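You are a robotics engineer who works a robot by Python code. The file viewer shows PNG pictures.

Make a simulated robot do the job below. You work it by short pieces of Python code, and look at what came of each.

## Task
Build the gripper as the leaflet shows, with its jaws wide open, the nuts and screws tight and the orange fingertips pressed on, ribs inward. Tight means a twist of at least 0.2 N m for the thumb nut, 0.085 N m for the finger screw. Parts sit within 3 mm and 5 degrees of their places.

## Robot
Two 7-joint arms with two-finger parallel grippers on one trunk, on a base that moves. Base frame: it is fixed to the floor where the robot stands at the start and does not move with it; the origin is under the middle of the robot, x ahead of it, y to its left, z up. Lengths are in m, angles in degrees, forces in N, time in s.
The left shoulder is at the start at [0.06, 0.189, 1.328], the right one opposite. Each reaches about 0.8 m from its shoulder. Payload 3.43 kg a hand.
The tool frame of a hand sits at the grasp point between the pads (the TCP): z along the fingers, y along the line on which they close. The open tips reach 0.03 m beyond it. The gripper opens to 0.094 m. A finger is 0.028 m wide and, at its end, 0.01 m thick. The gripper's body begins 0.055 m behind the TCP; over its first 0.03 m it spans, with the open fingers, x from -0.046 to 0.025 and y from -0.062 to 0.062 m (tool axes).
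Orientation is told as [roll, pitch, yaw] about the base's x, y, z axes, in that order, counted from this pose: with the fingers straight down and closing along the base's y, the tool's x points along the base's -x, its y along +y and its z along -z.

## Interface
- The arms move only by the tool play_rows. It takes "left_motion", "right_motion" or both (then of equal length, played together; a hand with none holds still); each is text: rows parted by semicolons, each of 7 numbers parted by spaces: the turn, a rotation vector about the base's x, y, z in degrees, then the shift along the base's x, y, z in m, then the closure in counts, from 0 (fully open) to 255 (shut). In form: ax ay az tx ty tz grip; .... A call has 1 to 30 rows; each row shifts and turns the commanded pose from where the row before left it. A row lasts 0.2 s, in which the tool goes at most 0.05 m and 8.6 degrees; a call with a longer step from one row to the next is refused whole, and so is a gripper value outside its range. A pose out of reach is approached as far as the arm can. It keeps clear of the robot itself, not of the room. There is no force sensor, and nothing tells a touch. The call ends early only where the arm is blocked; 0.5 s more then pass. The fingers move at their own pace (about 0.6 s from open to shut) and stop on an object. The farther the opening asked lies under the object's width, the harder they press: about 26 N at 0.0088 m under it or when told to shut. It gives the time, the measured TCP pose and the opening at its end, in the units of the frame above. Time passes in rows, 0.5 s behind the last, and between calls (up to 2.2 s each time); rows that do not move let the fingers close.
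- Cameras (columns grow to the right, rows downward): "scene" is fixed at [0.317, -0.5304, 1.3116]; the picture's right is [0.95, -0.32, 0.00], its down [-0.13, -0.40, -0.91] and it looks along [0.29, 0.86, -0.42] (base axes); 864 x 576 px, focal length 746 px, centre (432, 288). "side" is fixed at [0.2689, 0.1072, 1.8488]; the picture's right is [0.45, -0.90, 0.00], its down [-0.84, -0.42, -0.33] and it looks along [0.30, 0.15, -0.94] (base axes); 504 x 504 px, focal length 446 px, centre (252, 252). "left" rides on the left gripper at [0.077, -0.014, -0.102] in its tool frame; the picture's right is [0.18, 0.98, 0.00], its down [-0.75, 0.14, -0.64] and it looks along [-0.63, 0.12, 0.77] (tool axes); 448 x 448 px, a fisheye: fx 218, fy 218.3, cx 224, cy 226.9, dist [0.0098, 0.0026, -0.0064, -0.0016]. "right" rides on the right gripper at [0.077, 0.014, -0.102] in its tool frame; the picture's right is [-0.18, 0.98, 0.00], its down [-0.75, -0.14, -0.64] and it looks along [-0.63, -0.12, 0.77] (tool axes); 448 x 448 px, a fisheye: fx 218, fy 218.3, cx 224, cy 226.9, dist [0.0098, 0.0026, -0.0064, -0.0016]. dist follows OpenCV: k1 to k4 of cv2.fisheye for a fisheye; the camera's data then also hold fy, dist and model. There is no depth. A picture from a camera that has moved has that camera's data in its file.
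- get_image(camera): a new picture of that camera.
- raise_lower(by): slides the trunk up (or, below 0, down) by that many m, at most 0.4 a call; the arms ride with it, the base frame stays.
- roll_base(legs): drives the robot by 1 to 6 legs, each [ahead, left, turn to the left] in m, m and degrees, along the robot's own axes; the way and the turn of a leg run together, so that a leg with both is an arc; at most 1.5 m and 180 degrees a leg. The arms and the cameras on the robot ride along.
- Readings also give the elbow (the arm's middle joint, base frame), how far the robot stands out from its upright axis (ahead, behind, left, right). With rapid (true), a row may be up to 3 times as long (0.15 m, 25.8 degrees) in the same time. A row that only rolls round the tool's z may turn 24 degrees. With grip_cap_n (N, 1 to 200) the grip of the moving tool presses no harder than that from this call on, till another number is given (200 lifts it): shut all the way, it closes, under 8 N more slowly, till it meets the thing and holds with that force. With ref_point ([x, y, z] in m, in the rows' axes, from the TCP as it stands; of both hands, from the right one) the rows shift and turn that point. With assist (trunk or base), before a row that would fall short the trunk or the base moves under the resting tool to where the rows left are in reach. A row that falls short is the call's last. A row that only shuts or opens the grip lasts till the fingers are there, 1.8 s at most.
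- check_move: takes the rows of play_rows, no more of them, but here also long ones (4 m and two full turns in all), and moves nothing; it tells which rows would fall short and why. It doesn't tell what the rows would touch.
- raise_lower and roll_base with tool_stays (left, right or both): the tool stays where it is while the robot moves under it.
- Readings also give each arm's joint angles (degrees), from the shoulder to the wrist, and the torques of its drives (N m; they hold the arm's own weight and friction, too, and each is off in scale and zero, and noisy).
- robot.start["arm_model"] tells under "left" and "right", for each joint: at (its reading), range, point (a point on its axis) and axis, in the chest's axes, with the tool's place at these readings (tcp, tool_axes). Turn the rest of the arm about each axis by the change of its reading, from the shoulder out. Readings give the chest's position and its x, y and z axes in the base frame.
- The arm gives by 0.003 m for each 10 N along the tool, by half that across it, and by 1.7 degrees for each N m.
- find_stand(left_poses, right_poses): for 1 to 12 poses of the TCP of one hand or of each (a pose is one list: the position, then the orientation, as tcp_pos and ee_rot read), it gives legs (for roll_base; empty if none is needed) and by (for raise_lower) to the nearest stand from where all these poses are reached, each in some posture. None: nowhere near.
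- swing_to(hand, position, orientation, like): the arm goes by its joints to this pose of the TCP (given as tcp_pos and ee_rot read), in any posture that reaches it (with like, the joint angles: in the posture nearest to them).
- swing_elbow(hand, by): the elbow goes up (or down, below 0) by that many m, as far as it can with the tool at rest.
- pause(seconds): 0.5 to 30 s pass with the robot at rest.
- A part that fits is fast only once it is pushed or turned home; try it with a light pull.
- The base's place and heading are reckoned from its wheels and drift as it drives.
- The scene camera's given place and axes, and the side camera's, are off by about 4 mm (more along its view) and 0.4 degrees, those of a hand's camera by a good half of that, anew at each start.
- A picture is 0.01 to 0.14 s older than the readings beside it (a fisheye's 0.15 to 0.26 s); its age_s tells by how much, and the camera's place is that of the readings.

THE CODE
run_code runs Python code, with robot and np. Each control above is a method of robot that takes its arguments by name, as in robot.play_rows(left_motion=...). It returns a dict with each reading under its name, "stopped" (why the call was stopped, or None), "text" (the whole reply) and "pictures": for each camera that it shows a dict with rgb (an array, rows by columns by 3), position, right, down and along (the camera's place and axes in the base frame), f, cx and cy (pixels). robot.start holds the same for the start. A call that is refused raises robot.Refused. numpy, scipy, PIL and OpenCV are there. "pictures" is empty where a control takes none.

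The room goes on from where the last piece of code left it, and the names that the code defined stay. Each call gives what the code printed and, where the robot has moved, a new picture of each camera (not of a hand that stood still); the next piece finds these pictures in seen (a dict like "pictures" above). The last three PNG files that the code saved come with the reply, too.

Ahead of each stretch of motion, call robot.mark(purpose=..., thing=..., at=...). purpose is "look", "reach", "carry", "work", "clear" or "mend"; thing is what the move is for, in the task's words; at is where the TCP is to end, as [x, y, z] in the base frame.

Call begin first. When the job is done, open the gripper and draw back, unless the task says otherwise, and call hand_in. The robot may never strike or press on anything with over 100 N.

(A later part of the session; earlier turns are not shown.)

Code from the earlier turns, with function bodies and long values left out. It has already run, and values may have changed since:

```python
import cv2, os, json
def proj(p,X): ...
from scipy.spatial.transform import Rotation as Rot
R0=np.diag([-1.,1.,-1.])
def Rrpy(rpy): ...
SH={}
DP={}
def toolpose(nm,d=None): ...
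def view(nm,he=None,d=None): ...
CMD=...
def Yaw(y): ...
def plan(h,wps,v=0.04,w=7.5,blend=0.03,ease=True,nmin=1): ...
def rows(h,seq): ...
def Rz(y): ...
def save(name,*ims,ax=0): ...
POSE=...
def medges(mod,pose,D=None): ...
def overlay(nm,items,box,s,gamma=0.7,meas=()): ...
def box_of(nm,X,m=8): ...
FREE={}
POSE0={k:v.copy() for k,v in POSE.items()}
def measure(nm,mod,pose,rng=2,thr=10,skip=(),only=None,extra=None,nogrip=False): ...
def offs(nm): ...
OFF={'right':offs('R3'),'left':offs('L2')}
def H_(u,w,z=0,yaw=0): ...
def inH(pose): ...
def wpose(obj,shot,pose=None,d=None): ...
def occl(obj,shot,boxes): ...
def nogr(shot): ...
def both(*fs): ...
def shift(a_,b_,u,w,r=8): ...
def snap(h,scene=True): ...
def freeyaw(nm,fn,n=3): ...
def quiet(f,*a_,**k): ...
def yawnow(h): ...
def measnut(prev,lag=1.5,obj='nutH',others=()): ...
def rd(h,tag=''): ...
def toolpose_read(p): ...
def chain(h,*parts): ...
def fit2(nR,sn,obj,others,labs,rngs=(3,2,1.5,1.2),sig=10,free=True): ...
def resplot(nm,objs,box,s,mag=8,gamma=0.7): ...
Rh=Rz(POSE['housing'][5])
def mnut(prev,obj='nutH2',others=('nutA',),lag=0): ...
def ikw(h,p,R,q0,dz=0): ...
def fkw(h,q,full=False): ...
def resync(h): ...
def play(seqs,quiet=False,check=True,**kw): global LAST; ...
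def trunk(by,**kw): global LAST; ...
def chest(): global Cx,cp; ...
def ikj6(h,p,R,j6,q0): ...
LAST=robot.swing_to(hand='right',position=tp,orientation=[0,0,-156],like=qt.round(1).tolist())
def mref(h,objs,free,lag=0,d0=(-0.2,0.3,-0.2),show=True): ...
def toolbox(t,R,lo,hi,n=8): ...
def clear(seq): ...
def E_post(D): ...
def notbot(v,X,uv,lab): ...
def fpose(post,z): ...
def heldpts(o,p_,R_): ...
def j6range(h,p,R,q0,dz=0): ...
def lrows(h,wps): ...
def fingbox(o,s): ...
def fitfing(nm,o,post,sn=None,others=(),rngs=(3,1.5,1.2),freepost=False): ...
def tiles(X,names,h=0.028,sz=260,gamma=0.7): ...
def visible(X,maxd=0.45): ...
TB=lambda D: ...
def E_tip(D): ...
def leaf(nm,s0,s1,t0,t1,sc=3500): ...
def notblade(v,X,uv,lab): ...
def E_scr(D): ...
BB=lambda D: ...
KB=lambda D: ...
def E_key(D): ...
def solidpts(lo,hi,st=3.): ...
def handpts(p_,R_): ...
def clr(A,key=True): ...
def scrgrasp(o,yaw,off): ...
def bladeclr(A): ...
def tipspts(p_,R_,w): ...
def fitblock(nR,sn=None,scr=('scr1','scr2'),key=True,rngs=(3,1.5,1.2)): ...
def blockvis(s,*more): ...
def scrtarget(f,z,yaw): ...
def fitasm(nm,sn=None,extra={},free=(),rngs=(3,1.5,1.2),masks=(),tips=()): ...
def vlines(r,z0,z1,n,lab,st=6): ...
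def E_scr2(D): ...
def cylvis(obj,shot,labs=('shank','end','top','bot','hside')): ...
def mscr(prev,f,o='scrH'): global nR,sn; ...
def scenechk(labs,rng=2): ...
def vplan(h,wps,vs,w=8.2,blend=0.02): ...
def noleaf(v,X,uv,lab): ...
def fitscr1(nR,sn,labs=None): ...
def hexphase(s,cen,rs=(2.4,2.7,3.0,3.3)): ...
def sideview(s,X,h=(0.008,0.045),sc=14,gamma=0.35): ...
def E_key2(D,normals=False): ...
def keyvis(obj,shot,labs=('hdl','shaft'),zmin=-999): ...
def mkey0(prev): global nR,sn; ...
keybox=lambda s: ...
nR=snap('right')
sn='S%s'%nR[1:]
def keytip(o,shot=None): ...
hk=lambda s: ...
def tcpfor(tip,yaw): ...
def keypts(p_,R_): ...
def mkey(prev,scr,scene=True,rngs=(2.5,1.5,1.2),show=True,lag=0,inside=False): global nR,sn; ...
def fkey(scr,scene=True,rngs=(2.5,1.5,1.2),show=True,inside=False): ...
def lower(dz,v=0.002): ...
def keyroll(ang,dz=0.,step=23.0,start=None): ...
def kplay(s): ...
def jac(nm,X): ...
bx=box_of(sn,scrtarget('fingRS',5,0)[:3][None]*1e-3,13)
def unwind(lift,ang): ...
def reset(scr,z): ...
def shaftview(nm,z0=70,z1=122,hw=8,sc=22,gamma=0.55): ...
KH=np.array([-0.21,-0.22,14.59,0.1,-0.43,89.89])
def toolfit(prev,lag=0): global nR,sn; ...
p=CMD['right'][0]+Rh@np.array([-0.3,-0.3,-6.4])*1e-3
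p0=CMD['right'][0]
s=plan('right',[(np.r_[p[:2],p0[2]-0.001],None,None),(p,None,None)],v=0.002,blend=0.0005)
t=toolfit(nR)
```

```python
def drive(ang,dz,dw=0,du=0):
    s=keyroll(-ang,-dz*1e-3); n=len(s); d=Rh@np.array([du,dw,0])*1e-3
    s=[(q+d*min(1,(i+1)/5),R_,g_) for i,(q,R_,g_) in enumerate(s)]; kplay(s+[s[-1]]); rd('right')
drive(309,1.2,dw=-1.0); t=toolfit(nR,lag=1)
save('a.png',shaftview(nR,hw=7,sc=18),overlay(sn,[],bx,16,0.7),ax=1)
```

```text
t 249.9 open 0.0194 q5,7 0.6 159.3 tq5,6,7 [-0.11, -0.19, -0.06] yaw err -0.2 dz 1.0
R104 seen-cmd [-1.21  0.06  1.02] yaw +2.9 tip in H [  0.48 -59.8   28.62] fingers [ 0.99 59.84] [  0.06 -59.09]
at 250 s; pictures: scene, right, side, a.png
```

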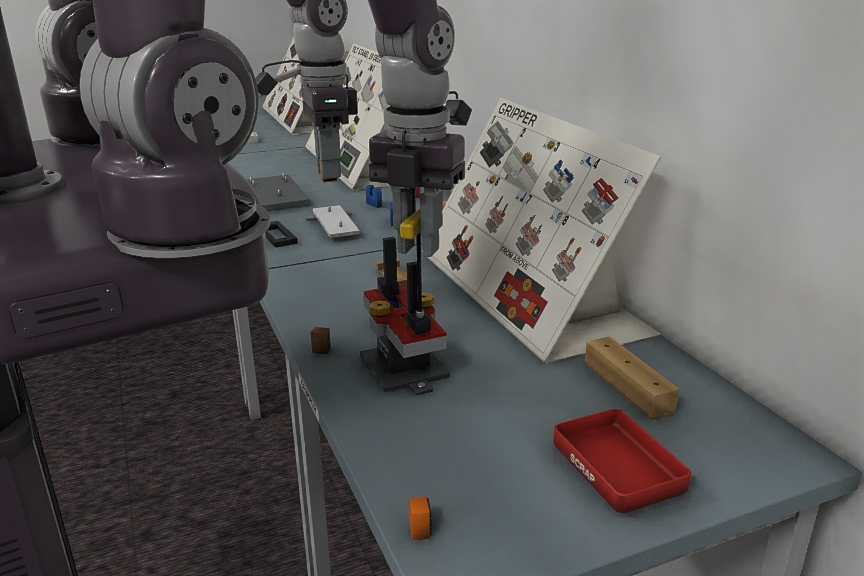

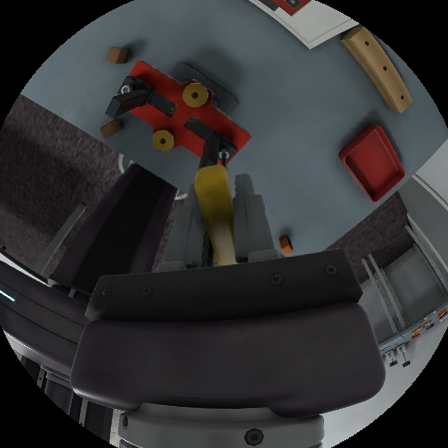

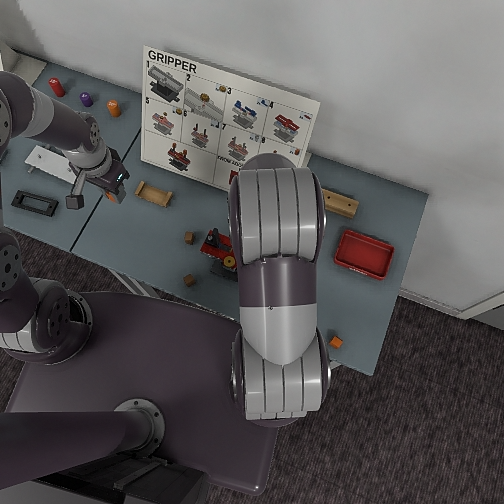

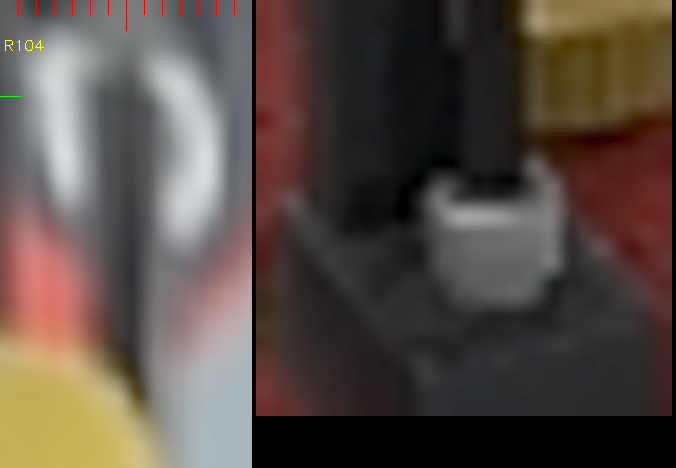

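```python
def recycle(f,zs,lift=7.0,ang=306):
    """zs: tip height at the socket's floor"""
    unwind(lift,ang); t=toolfit(nR); s_=inH(POSE[f])[:3]+[0.15,0,0]; e=t-s_; print('  tip from hole axis',e[:2].round(2),'above floor %.1f'%(t[2]-zs))
    i1=shaftview(nR,hw=7,sc=18); i2=overlay(sn,[],bx,16,0.7); save('a.png',i1,i2,ax=1); return e,t
def insert(e,t,zs,pre=1.2):
    p0=CMD['right'][0]; p=p0+Rh@np.array([-e[0],-e[1],zs-pre-t[2]])*1e-3
    s=plan('right',[(np.r_[p[:2],p0[2]-0.0005],None,None),(p,None,None)],v=0.002,blend=0.0005)
    if np.hypot(*e[:2])>0.8: s=[(np.r_[p[:2],p0[2]],CMD['right'][1],255)]+s[1:]
    play({'right':s+[s[-1]]},quiet=True); rd('right'); t=toolfit(nR); return t
zs=t[2]; e,t=recycle('fingRS',zs)
```

```text
t 253.6 open 0.0194 q5,7 0.1 -146.2 tq5,6,7 [-0.15, -0.12, -0.02] yaw err -0.1 dz -0.1
R105 seen-cmd [-1.    0.37  0.24] yaw -1.8 tip in H [  0.18 -60.39  34.85] fingers [ 0.99 59.92] [  0.08 -59.73]
  tip from hole axis [-0.05 -0.66] above floor 6.2
at 254 s; pictures: scene, right, side, a.png
```

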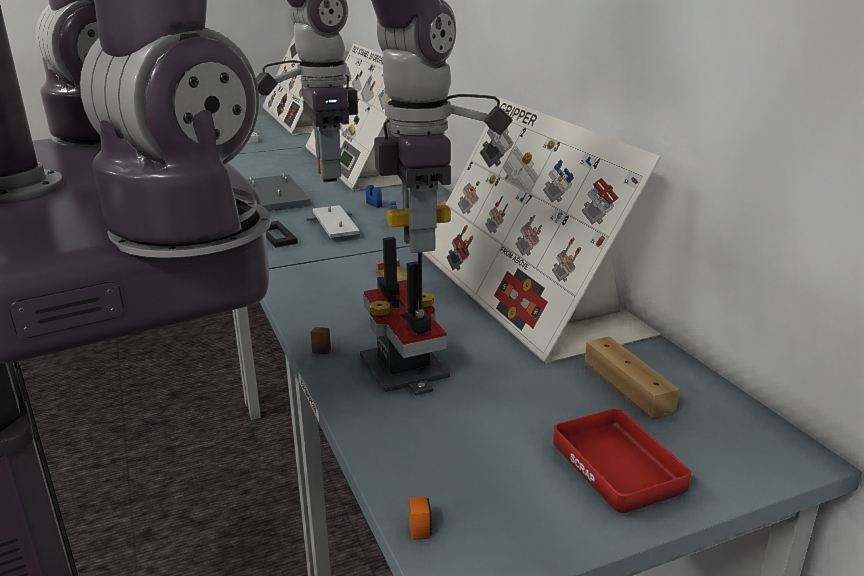

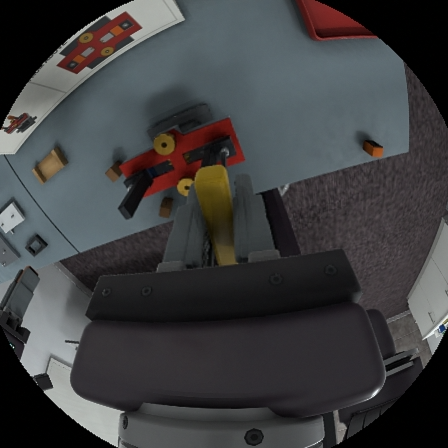

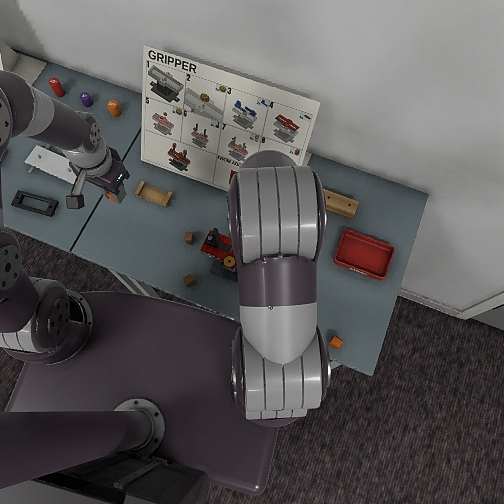

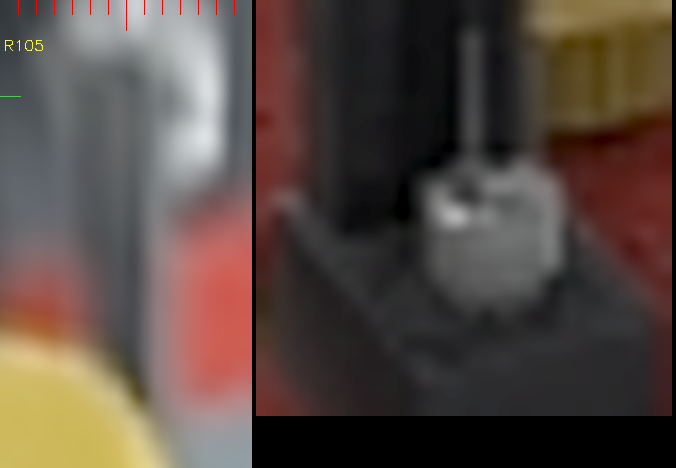

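```python
t=insert([0,-0.3],t,zs)
if t[2]<zs+0.9:
    drive(306,0.85,dw=-0.3); t=toolfit(nR,lag=2); zs=t[2]
    e,t=recycle('fingRS',zs)
```

```text
t 255.1 open 0.0194 q5,7 0.3 -146.0 tq5,6,7 [-0.09, -0.28, -0.06] yaw err -0.4 dz 1.9
R106 seen-cmd [-1.03  0.17  1.69] yaw -0.5 tip in H [ -0.03 -60.07  28.87] fingers [ 1.   60.01] [  0.13 -59.34]
 t 258.5 open 0.0194 q5,7 0.1 159.9 tq5,6,7 [-0.07, -0.19, -0.09] yaw err -0.2 dz 1.7
R107 seen-cmd [-1.08  0.03  1.43] yaw +3.1 tip in H [  0.5  -60.37  27.76] fingers [ 0.94 59.92] [  0.01 -59.22]
 t 262.4 open 0.0194 q5,7 -0.2 -145.6 tq5,6,7 [0.0, -0.07, -0.05] yaw err -0.1 dz 0.5
R108 seen-cmd [-1.18  0.07  0.  ] yaw -0.5 tip in H [  0.48 -60.61  33.33] fingers [ 1.   59.97] [  0.04 -58.89]
  tip from hole axis [ 0.29 -1.71] above floor 5.6
at 262 s; pictures: scene, side, a.png
```

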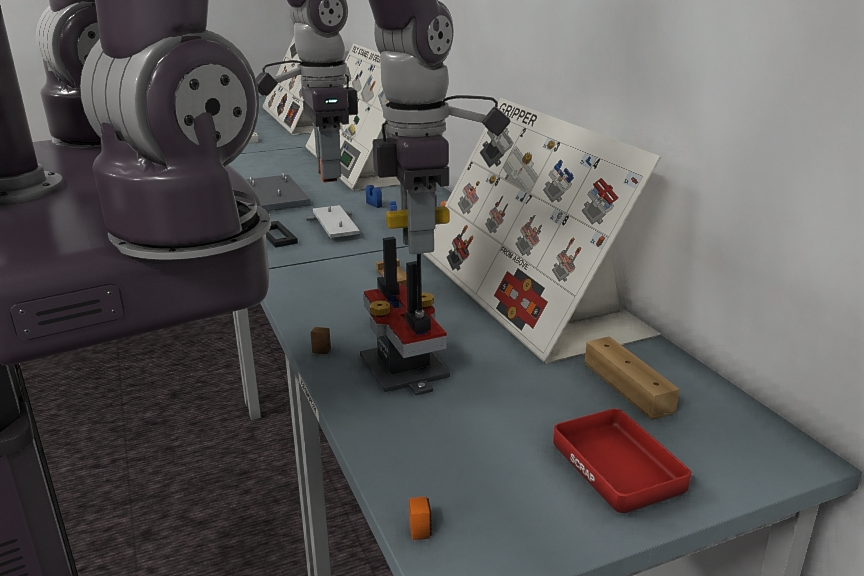

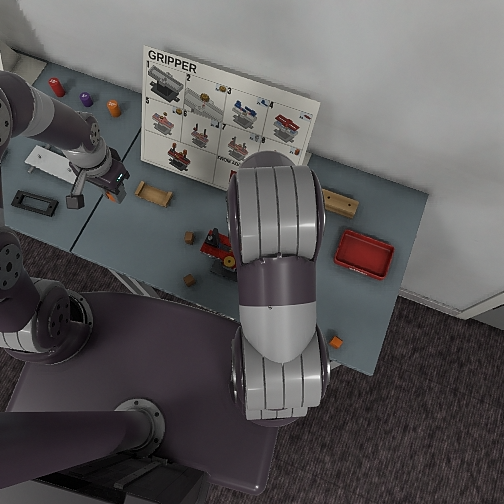

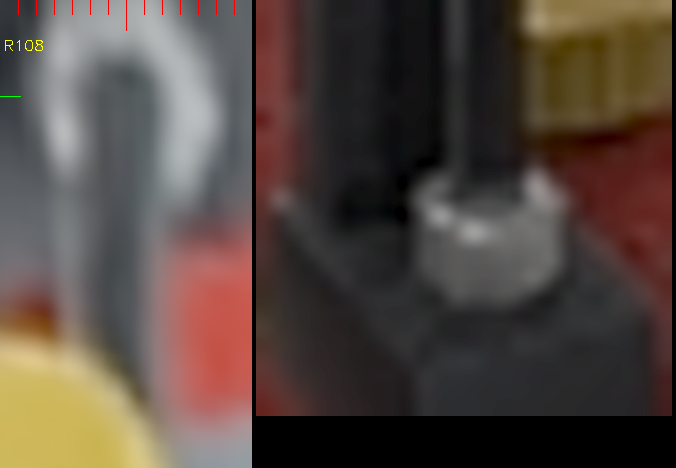

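```python
t=insert([0.15,-0.1],t,zs)
if t[2]<zs+0.9:
    drive(306,0.85); t=toolfit(nR,lag=2); zs=t[2]
    e,t=recycle('fingRS',zs)
```

```text
t 264.0 open 0.0194 q5,7 -0.4 -145.3 tq5,6,7 [0.11, -0.46, -0.08] yaw err -0.3 dz 1.8
R109 seen-cmd [-1.05  0.32  1.66] yaw -0.4 tip in H [  0.21 -60.5   28.22] fingers [ 1.05 60.15] [  0.07 -59.02]
 t 267.3 open 0.0194 q5,7 -0.3 160.4 tq5,6,7 [-0.06, -0.33, -0.07] yaw err 0.1 dz 2.0
R110 seen-cmd [-0.79  1.07  1.3 ] yaw +3.1 tip in H [  0.72 -59.56  27.01] fingers [ 1.05 59.93] [  0.09 -58.9 ]
 t 271.0 open 0.0194 q5,7 -0.5 -145.1 tq5,6,7 [-0.12, -0.12, -0.07] yaw err -0.4 dz -0.6
R111 seen-cmd [-0.29  0.82 -0.43] yaw -2.3 tip in H [  1.07 -60.22  32.27] fingers [ 0.97 60.1 ] [  0.09 -59.05]
  tip from hole axis [ 0.83 -1.17] above floor 5.3
at 271 s; pictures: scene, side, a.png
```

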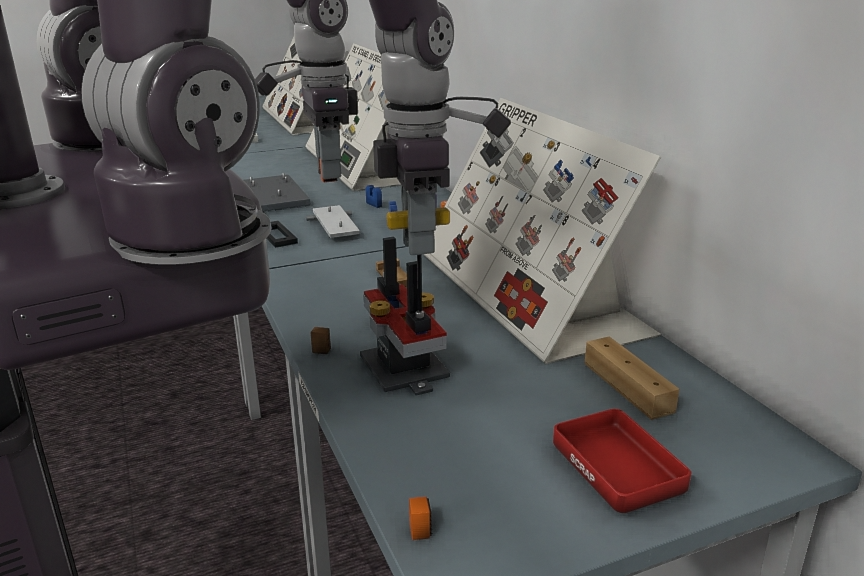

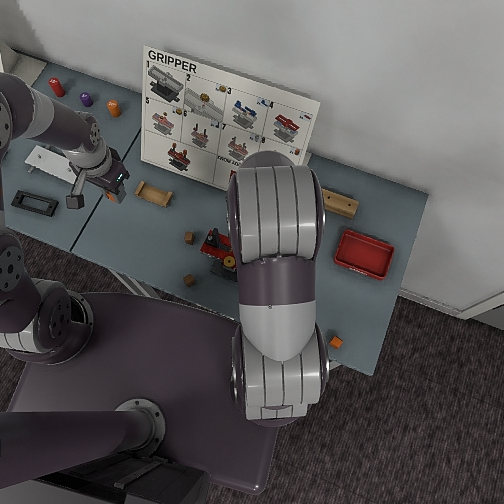

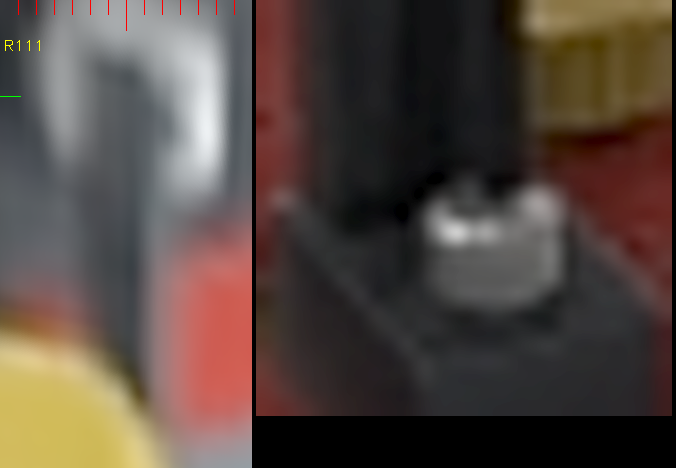

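```python
t=insert([0.45,-0.1],t,zs)
TQ=[]
def step(a,tag=''):
    kplay(keyroll(-a,-a/360*1e-3)); r=LAST; TQ.append((yawnow('right'),r['right_joint torques'][6])); print(tag,'q7',r['right_joint angles'][6],'tq7',r['right_joint torques'][6],'tq5',r['right_joint torques'][4],'yaw err %.1f'%Rot.from_matrix(Rrpy(r['right_ee_rot'])@CMD['right'][1].T).as_rotvec(degrees=True)[2]); return r['right_joint torques'][6]
if t[2]<zs+0.9:
    tot=170; tq=step(170,tot)
    while tot<305 and tq<0.03:
        tot+=23; tq=step(23,tot)
    t=toolfit(nR,lag=2)
save('a.png',shaftview(nR,hw=7,sc=18),overlay(sn,[],bx,16,0.7),ax=1)
```

```text
t 272.5 open 0.0194 q5,7 -0.5 -145.2 tq5,6,7 [-0.05, -0.23, -0.04] yaw err -0.1 dz -0.4
R112 seen-cmd [-1.63  0.45  0.9 ] yaw -0.2 tip in H [ -0.36 -60.06  27.14] fingers [ 0.99 60.04] [  0.04 -58.97]
170 q7 24.1 tq7 -0.05 tq5 -0.05 yaw err 0.0
193 q7 46.9 tq7 -0.09 tq5 0.12 yaw err 0.1
216 q7 70.2 tq7 -0.01 tq5 0.06 yaw err 0.1
239 q7 92.4 tq7 -0.03 tq5 0.0 yaw err -0.1
262 q7 116.6 tq7 0.02 tq5 -0.05 yaw err 0.1
285 q7 139.2 tq7 -0.02 tq5 0.05 yaw err 0.0
308 q7 162.4 tq7 -0.03 tq5 0.11 yaw err 0.1
R113 seen-cmd [-0.41  1.14  0.71] yaw +3.9 tip in H [  0.43 -59.52  26.11] fingers [ 1.05 59.85] [  0.09 -58.51]
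at 278 s; pictures: scene, right, side, a.png
```

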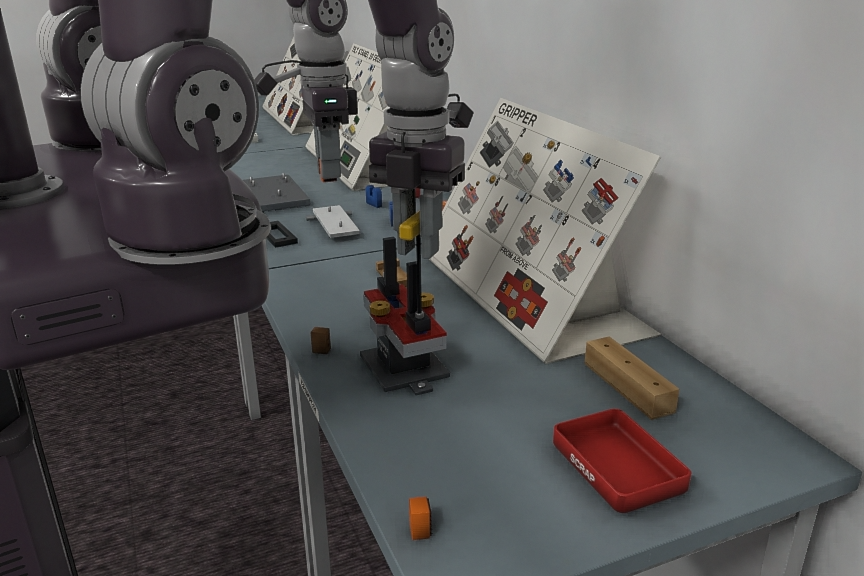

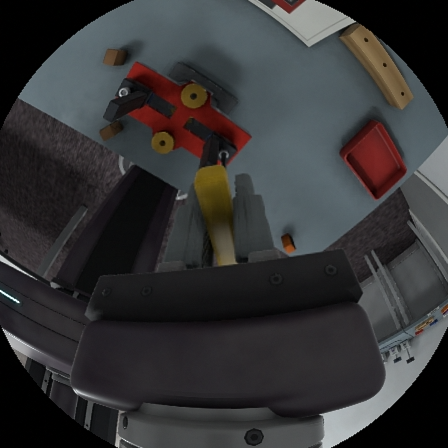

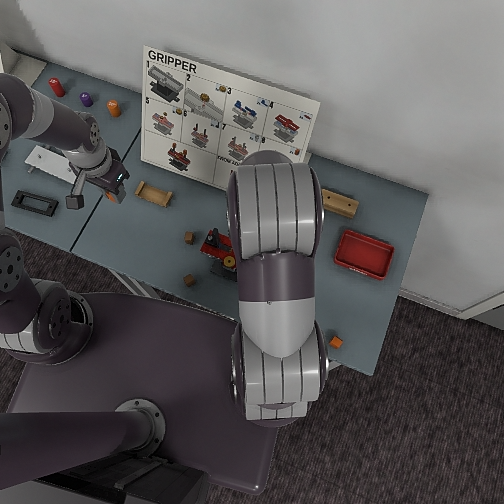

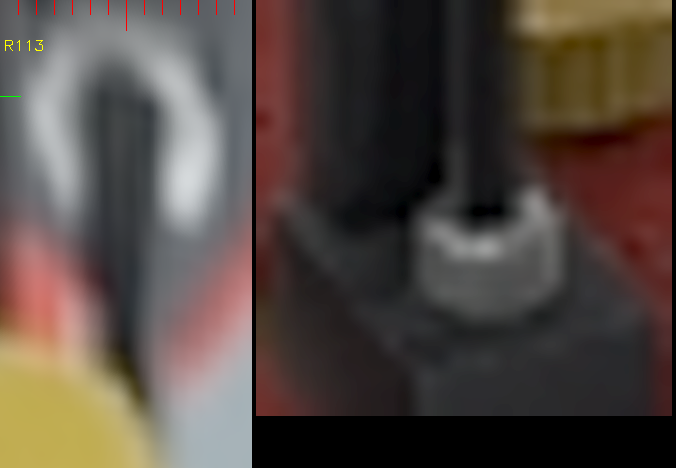

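```python
def unwind(lift,ang):
    p,R,_=CMD['right']; st=(p+[0,0,lift*1e-3],R,255)
    s=[(p+[0,0,lift*0.55e-3],R,255),st]+keyroll(ang,0,start=st); kplay(s+[s[-1]]*2); rd('right')
zs=t[2]; e,t=recycle('fingRS',zs,lift=6.5,ang=186)
```

```text
t 281.1 open 0.0194 q5,7 0.1 -23.8 tq5,6,7 [-0.09, -0.19, -0.05] yaw err -0.5 dz -1.4
R114 seen-cmd [-0.44  0.71 -1.43] yaw -0.2 tip in H [  0.19 -59.47  30.48] fingers [ 0.99 60.33] [  0.06 -58.3 ]
  tip from hole axis [-0.03 -1.17] above floor 4.4
at 281 s; pictures: scene, right, side, a.png
```

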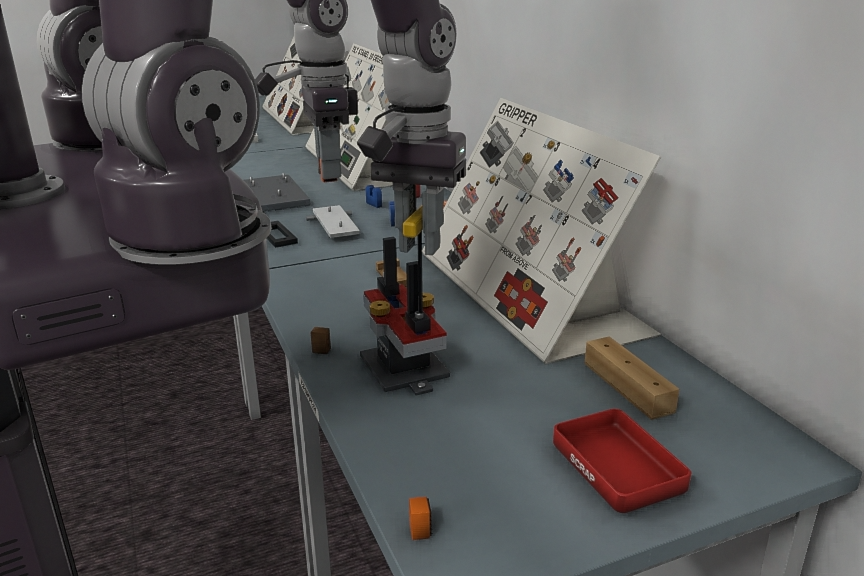

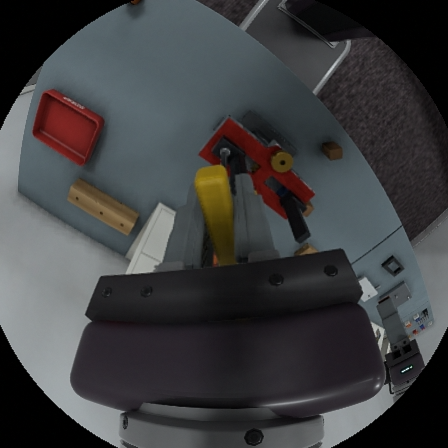

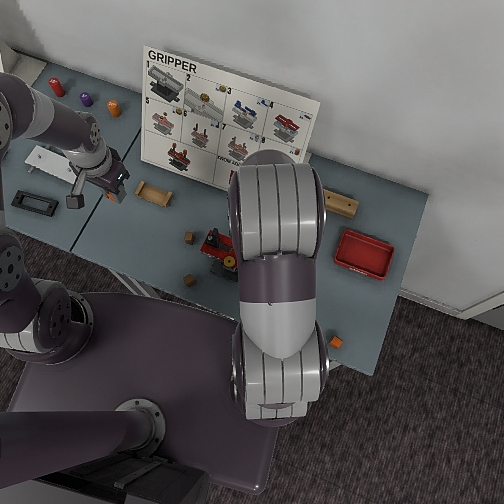

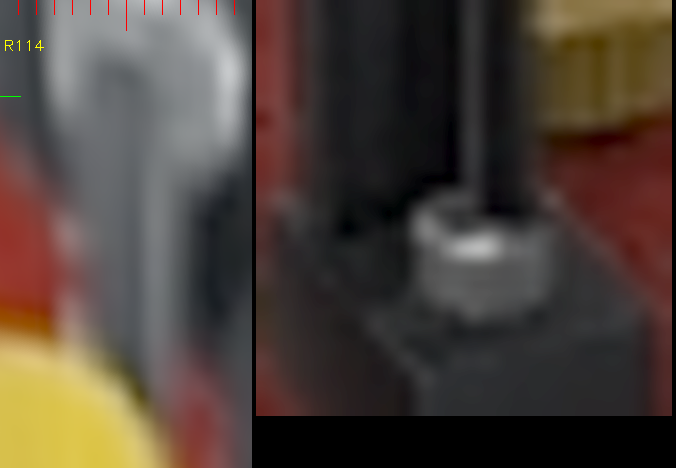

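```python
t=insert([0.7,-0.7],t,zs,pre=1.0)
if t[2]<zs+0.9:
    tot=0; tq=-1; hist=[]
    while tot<170:
        a=20 if tq<0.02 else 12; tot+=a; tq=step(a,tot); hist.append(tq)
        if tq>=0.12 or (len(hist)>1 and min(hist[-2:])>=0.08): break
    t=toolfit(nR,lag=2)
save('a.png',shaftview(nR,hw=7,sc=18),overlay(sn,[],bx,16,0.7),ax=1)
```

```text
t 282.3 open 0.0194 q5,7 0.1 -24.0 tq5,6,7 [0.0, -0.11, -0.08] yaw err -0.1 dz -1.1
R115 seen-cmd [-0.91  1.33  0.04] yaw +0.0 tip in H [ -0.84 -58.3   26.57] fingers [ 1.   60.35] [  0.08 -58.76]
20 q7 -4.1 tq7 0.12 tq5 0.03 yaw err 0.0
R116 seen-cmd [-0.51  1.59 -0.59] yaw +1.7 tip in H [ -0.39 -58.    25.88] fingers [ 1.06 59.93] [  0.1  -58.74]
at 283 s; pictures: scene, right, side, a.png
```

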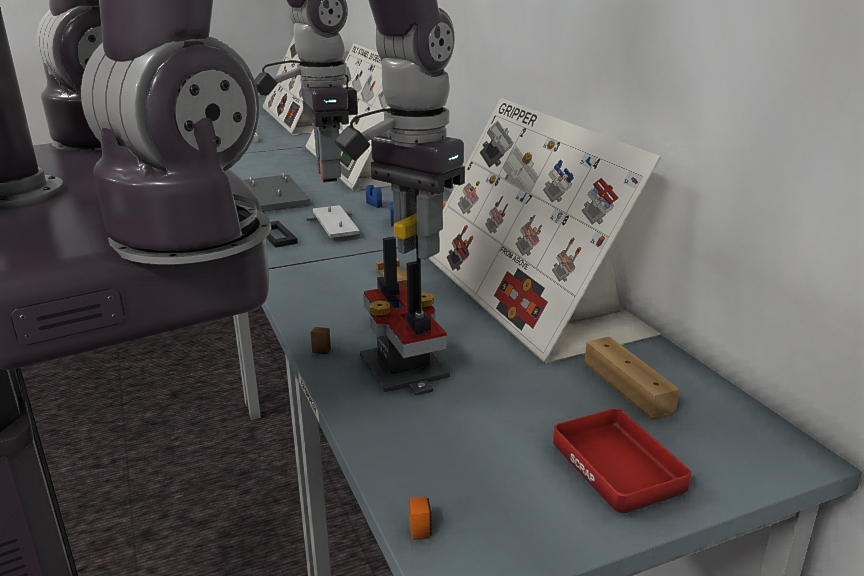

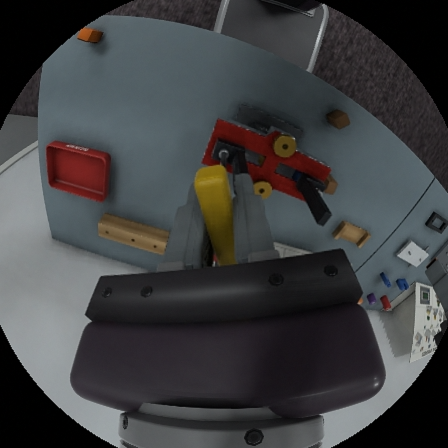

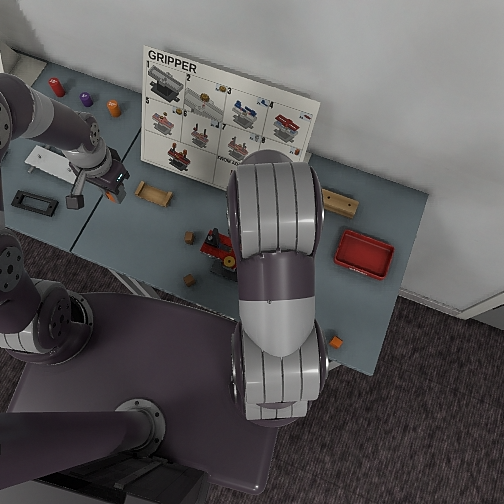

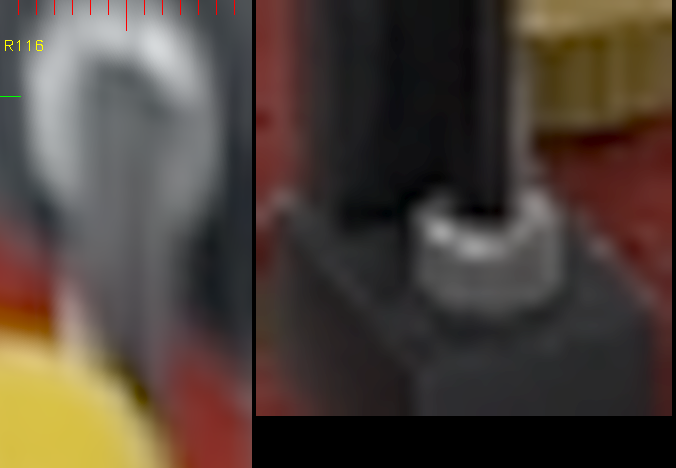

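```python
p,R,_=CMD['right']; d=Rh@np.array([0.3,-2.2,0])*1e-3
kplay([(p+d*0.5,R,255),(p+d,R,255)]); rd('right')
for i in range(2): LAST=robot.pause(seconds=0.5); rd('right')
t=toolfit(nR)
```

```text
t 283.6 open 0.0194 q5,7 0.9 -5.1 tq5,6,7 [-0.27, 0.07, 0.02] yaw err -0.2 dz 1.1
 t 284.1 open 0.0194 q5,7 0.8 -5.0 tq5,6,7 [-0.29, -0.03, 0.05] yaw err -0.2 dz 1.1
 t 284.6 open 0.0194 q5,7 0.7 -4.9 tq5,6,7 [-0.24, 0.0, 0.04] yaw err -0.2 dz 1.1
R117 seen-cmd [-1.17  2.31 -0.48] yaw -0.1 tip in H [ -0.35 -58.77  26.  ] fingers [ 1.06 60.03] [  0.12 -59.32]
at 285 s; pictures: scene, side
```

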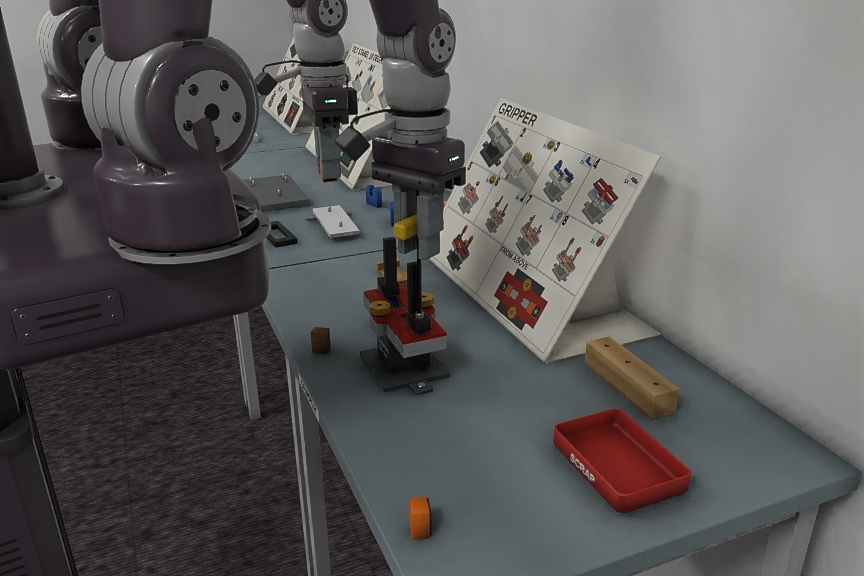

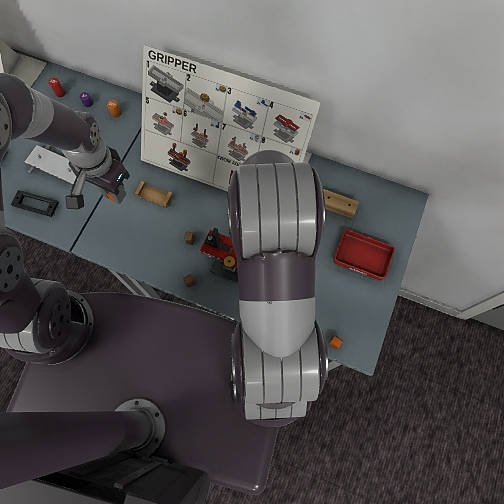

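```python
tq=step(8,'more')
LAST=robot.pause(seconds=0.5); rd('right')
```

```text
more q7 3.5 tq7 0.07 tq5 -0.19 yaw err 0.0
 t 285.7 open 0.0194 q5,7 0.7 2.7 tq5,6,7 [-0.22, -0.21, 0.06] yaw err 0.0 dz 0.3
at 286 s; pictures: scene, right, side
```

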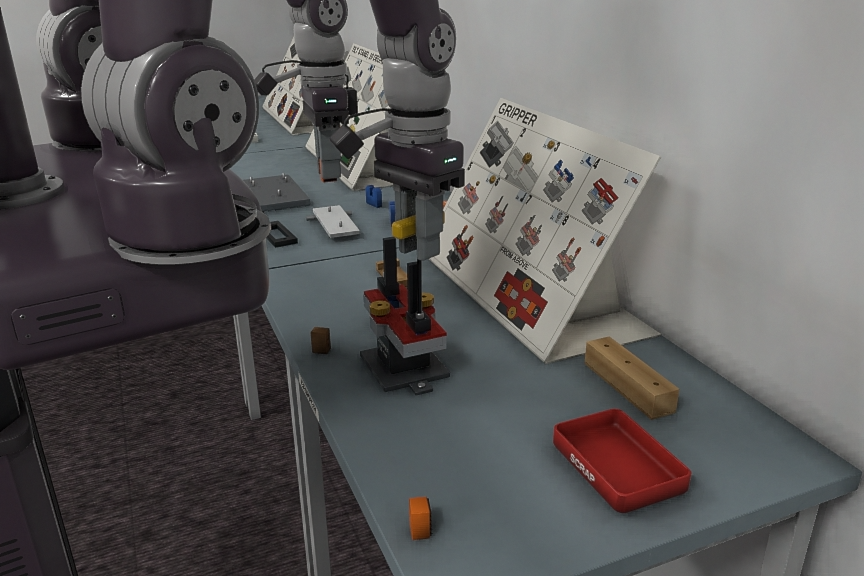

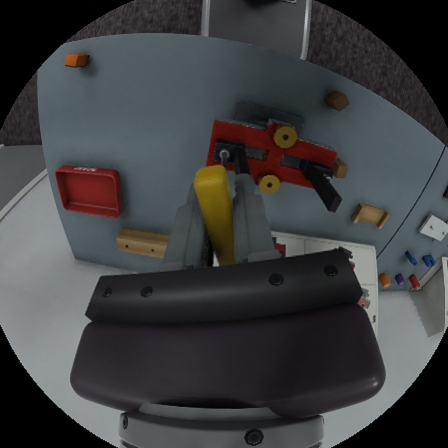

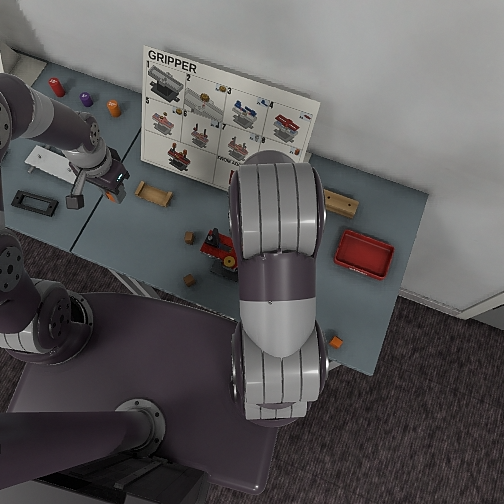

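```python
tq=step(12,'more')
LAST=robot.pause(seconds=0.5); rd('right'); t=toolfit(nR)
```

```text
more q7 14.2 tq7 0.11 tq5 -0.12 yaw err 0.2
 t 286.8 open 0.0194 q5,7 0.9 14.5 tq5,6,7 [-0.13, -0.14, 0.06] yaw err 0.1 dz 0.4
R118 seen-cmd [-1.04  1.81 -0.03] yaw +0.2 tip in H [ -0.32 -59.43  26.39] fingers [ 1.03 60.15] [  0.07 -59.48]
at 287 s; pictures: scene, right, side
```

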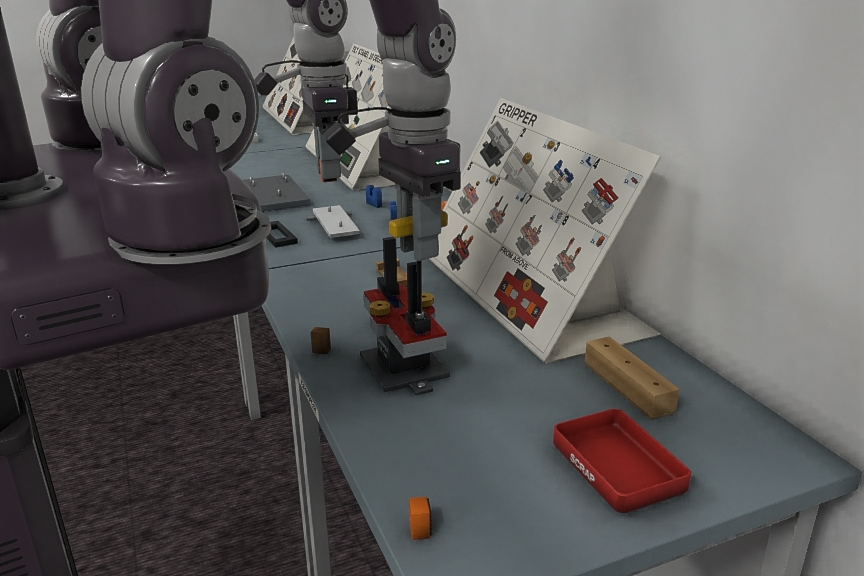

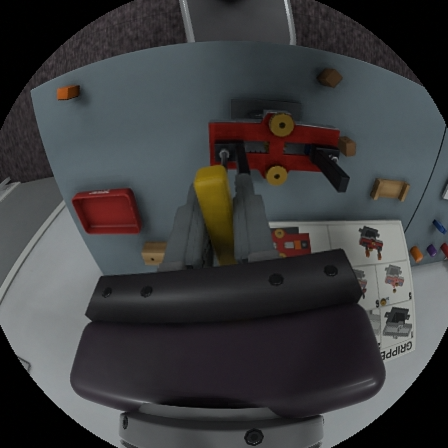

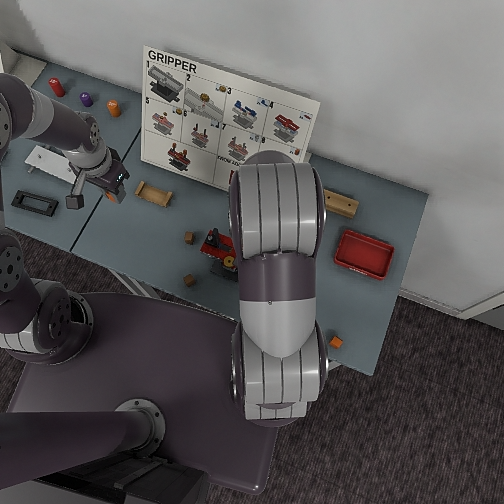

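```python
KH=np.array([-0.21,-0.22,14.59,0.1,-0.2,89.89]); POSE['keyH']=KH.copy(); TOFF=np.array([-0.45,0.25,0])*1e-3; print(keytip('keyH'))
POSE['fingLS']=H_(0.97,60.0,23.72,0); reset('sL',10.1)
OFF['right']=(np.array([-0.6,-0.7,-0.4])*1e-3,np.eye(3))
YL=213.2; hp=tcpfor(POSE['sL'][:3]+[0,0,3.0],YL)-OFF['right'][0]; RP=Yaw(YL); chest()
print(hp,ikj6('right',hp,RP,32,[-35,10,50,90,0,32,-160]))
p,R,_=CMD['right']; y0=yawnow('right'); R1=Yaw(y0+4)
s=chain('right',lambda:[(p,R1,255),(p+[0,0,0.006],R1,255)],lambda:vplan('right',[(p+[0,0,0.082],Yaw(y0+55),None),((p+hp)/2+[0.0,0,0.085],Yaw(y0+105),None),(hp+[0,0,0.072],Yaw(YL-45),None),(hp+[0,0,0.012],RP,None),(hp,None,None)],[0.025,0.03,0.03,0.02,0.006],w=8.3,blend=0.016)); s+=[s[-1]]*2
print(len(s),np.array([bladeclr(keypts(*x[:2])) for x in s]).min(0),np.array([bladeclr(np.r_[handpts(*x[:2]),tipspts(*x[:2],19.4)]) for x in s]).min(0))
print(robot.check_move(right_motion=rows('right',s[2:][:30])[0])['text'])
```

```text
[  -0.4288    0.2197 -111.2624]
[0.5496 0.3533 1.0252] (array([ -35.538 ,   15.2171,   29.3395,  103.4795,   -0.0045,   32.    , -165.359 ]), np.float64(2.038466707192258e-13))
31 [12.2 14.7] [30.5 19.6]
every row is in reach
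at 287 s; pictures: scene, side
```

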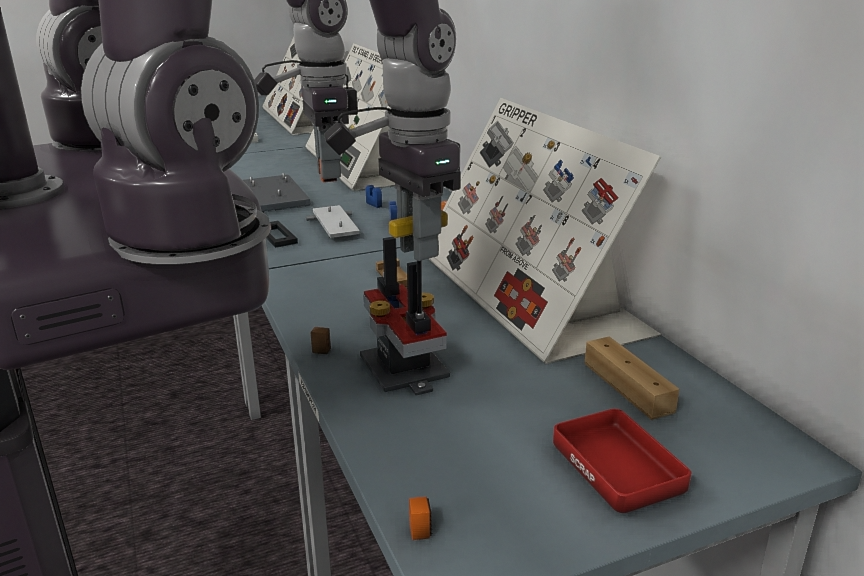

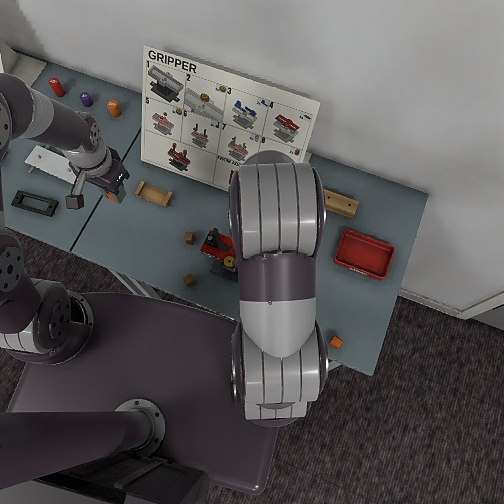

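```python
robot.mark(purpose='carry',thing='hex key',at=hp.tolist())
play({'right':s[:30]})
t=toolfit(nR); e=t-inH(POSE['fingLS'])[:3]; print('tip from hole axis',e.round(2))
nLx=snap('left',scene=False); toolpose(nLx); DP[nLx]=DP['L74'].copy()
def lview(nLx,hw=14):
    c=proj(view(nLx),POSE['sL'][:3]*1e-3).astype(int); return overlay(nLx,[],(c[0]-hw-4,c[1]-hw+4,c[0]+hw-4,c[1]+hw+4),16,0.55)
save('a.png',shaftview(nR,hw=7,sc=18),lview(nLx),overlay(sn,[],box_of(sn,POSE['sL'][:3][None]*1e-3+[0,0,0.01],14),16,0.6),ax=1)
```

```text
right t 293.0 cmd [0.5496 0.3533 1.0252] [   0.     0.  -146.8] | read-cmd mm [ 0.1  3.8 -1.6] fk-cmd [-0.7  1.   0.4] rot [0.03 0.14 0.  ] open 0.0194 
   q [-35.7, 14.8, 29.8, 103.3, 0.2, 32.0, -165.3] tq [1.23, -9.75, -6.8, -4.72, 0.06, -0.18, -0.09] chest [0.2172, 0.2673, 1.1988] stopped None
R119 seen-cmd [-1.02  1.34 -0.76] yaw -0.1 tip in H [ 0.34 62.2  36.46] fingers [ 0.91 59.7 ] [ -0.04 -59.56]
tip from hole axis [-0.57  2.51 12.74]
at 293 s; pictures: scene, right, side, a.png
```

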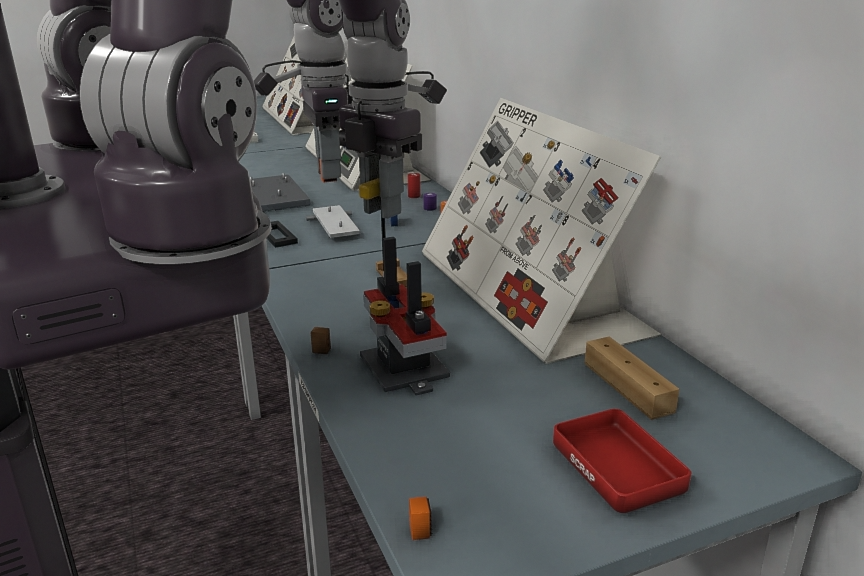

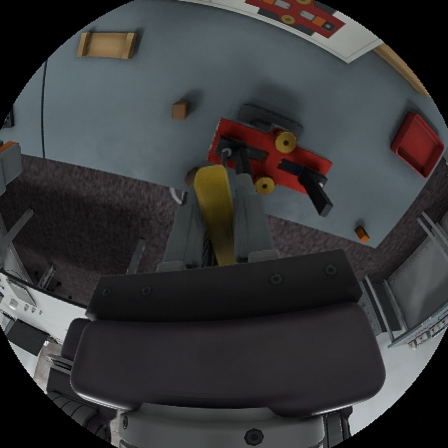

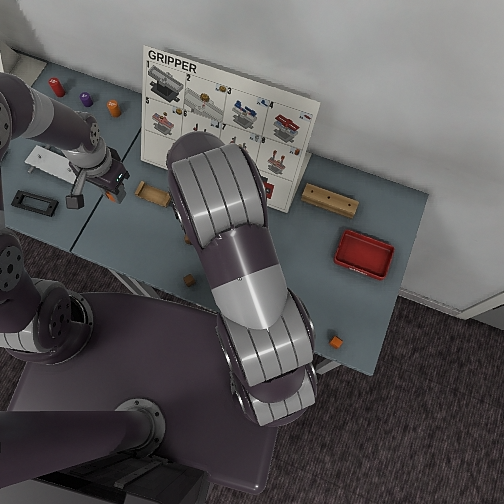

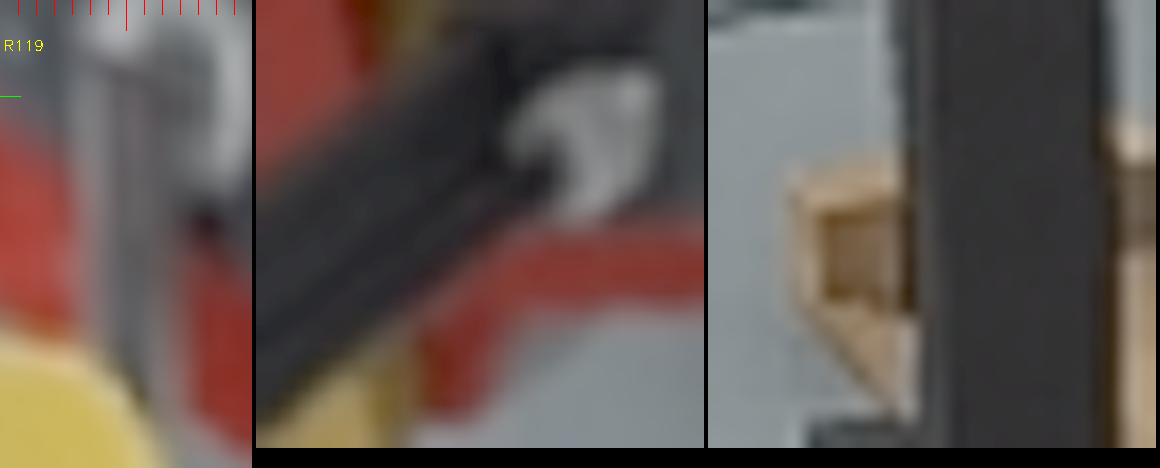

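```python
p=CMD['right'][0]+Rh@np.array([0.6,-2.2,-1.0])*1e-3; R=CMD['right'][1]
robot.mark(purpose='work',thing='finger screw',at=(p-[0,0,0.005]).tolist())
play({'right':[(p,R,255)]*3})
t=toolfit(nR); e=t-inH(POSE['fingLS'])[:3]; print('tip from hole axis',e.round(2))
def scenekey():
    k=(sn,'keyH'); bl=both(*[occl(x,sn,[([-9,-21,0],[9,-10.5,66])]) for x in('fingLS','fingRS')])
    m=measure(sn,'key2',wpose('keyH',nR),rng=2,thr=15,nogrip=True,extra=both(keyvis('keyH',nR,('shaft',)),nogr(nR),bl))
    P=proj(view(sn),medges('key2',wpose('keyH',nR))[1][m['idx']]); r=((m['uv']-P)*m['n']).sum(1)*m['n'][:,0]; c=P[:,0].mean()
    print('scene shaft residual px: left %.2f right %.2f n %d'%(np.median(r[P[:,0]<c]),np.median(r[P[:,0]>c]),len(r)))
scenekey()
nLx=snap('left',scene=False); toolpose(nLx); DP[nLx]=DP['L74'].copy()
save('a.png',shaftview(nR,hw=7,sc=18),lview(nLx),ax=1)
```

```text
right t 293.6 cmd [0.5503 0.3512 1.0242] [   0.     0.  -146.8] | read-cmd mm [-1.   2.6 -1.7] fk-cmd [-2.2  0.9 -0.9] rot [-0.03  0.22 -0.1 ] open 0.0194 
   q [-35.3, 14.7, 30.0, 103.6, 0.2, 31.8, -165.6] tq [0.87, -10.2, -6.99, -4.55, -0.1, -0.08, -0.03] chest [0.2162, 0.2683, 1.1978] stopped None
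R121 seen-cmd [-1.26  1.36 -1.9 ] yaw -0.1 tip in H [ 0.59 59.93 34.31] fingers [ 0.95 59.79] [ -0.13 -59.62]
tip from hole axis [-0.36  0.14 10.59]
scene shaft residual px: left 0.48 right -0.12 n 13
at 294 s; pictures: scene, side, a.png
```

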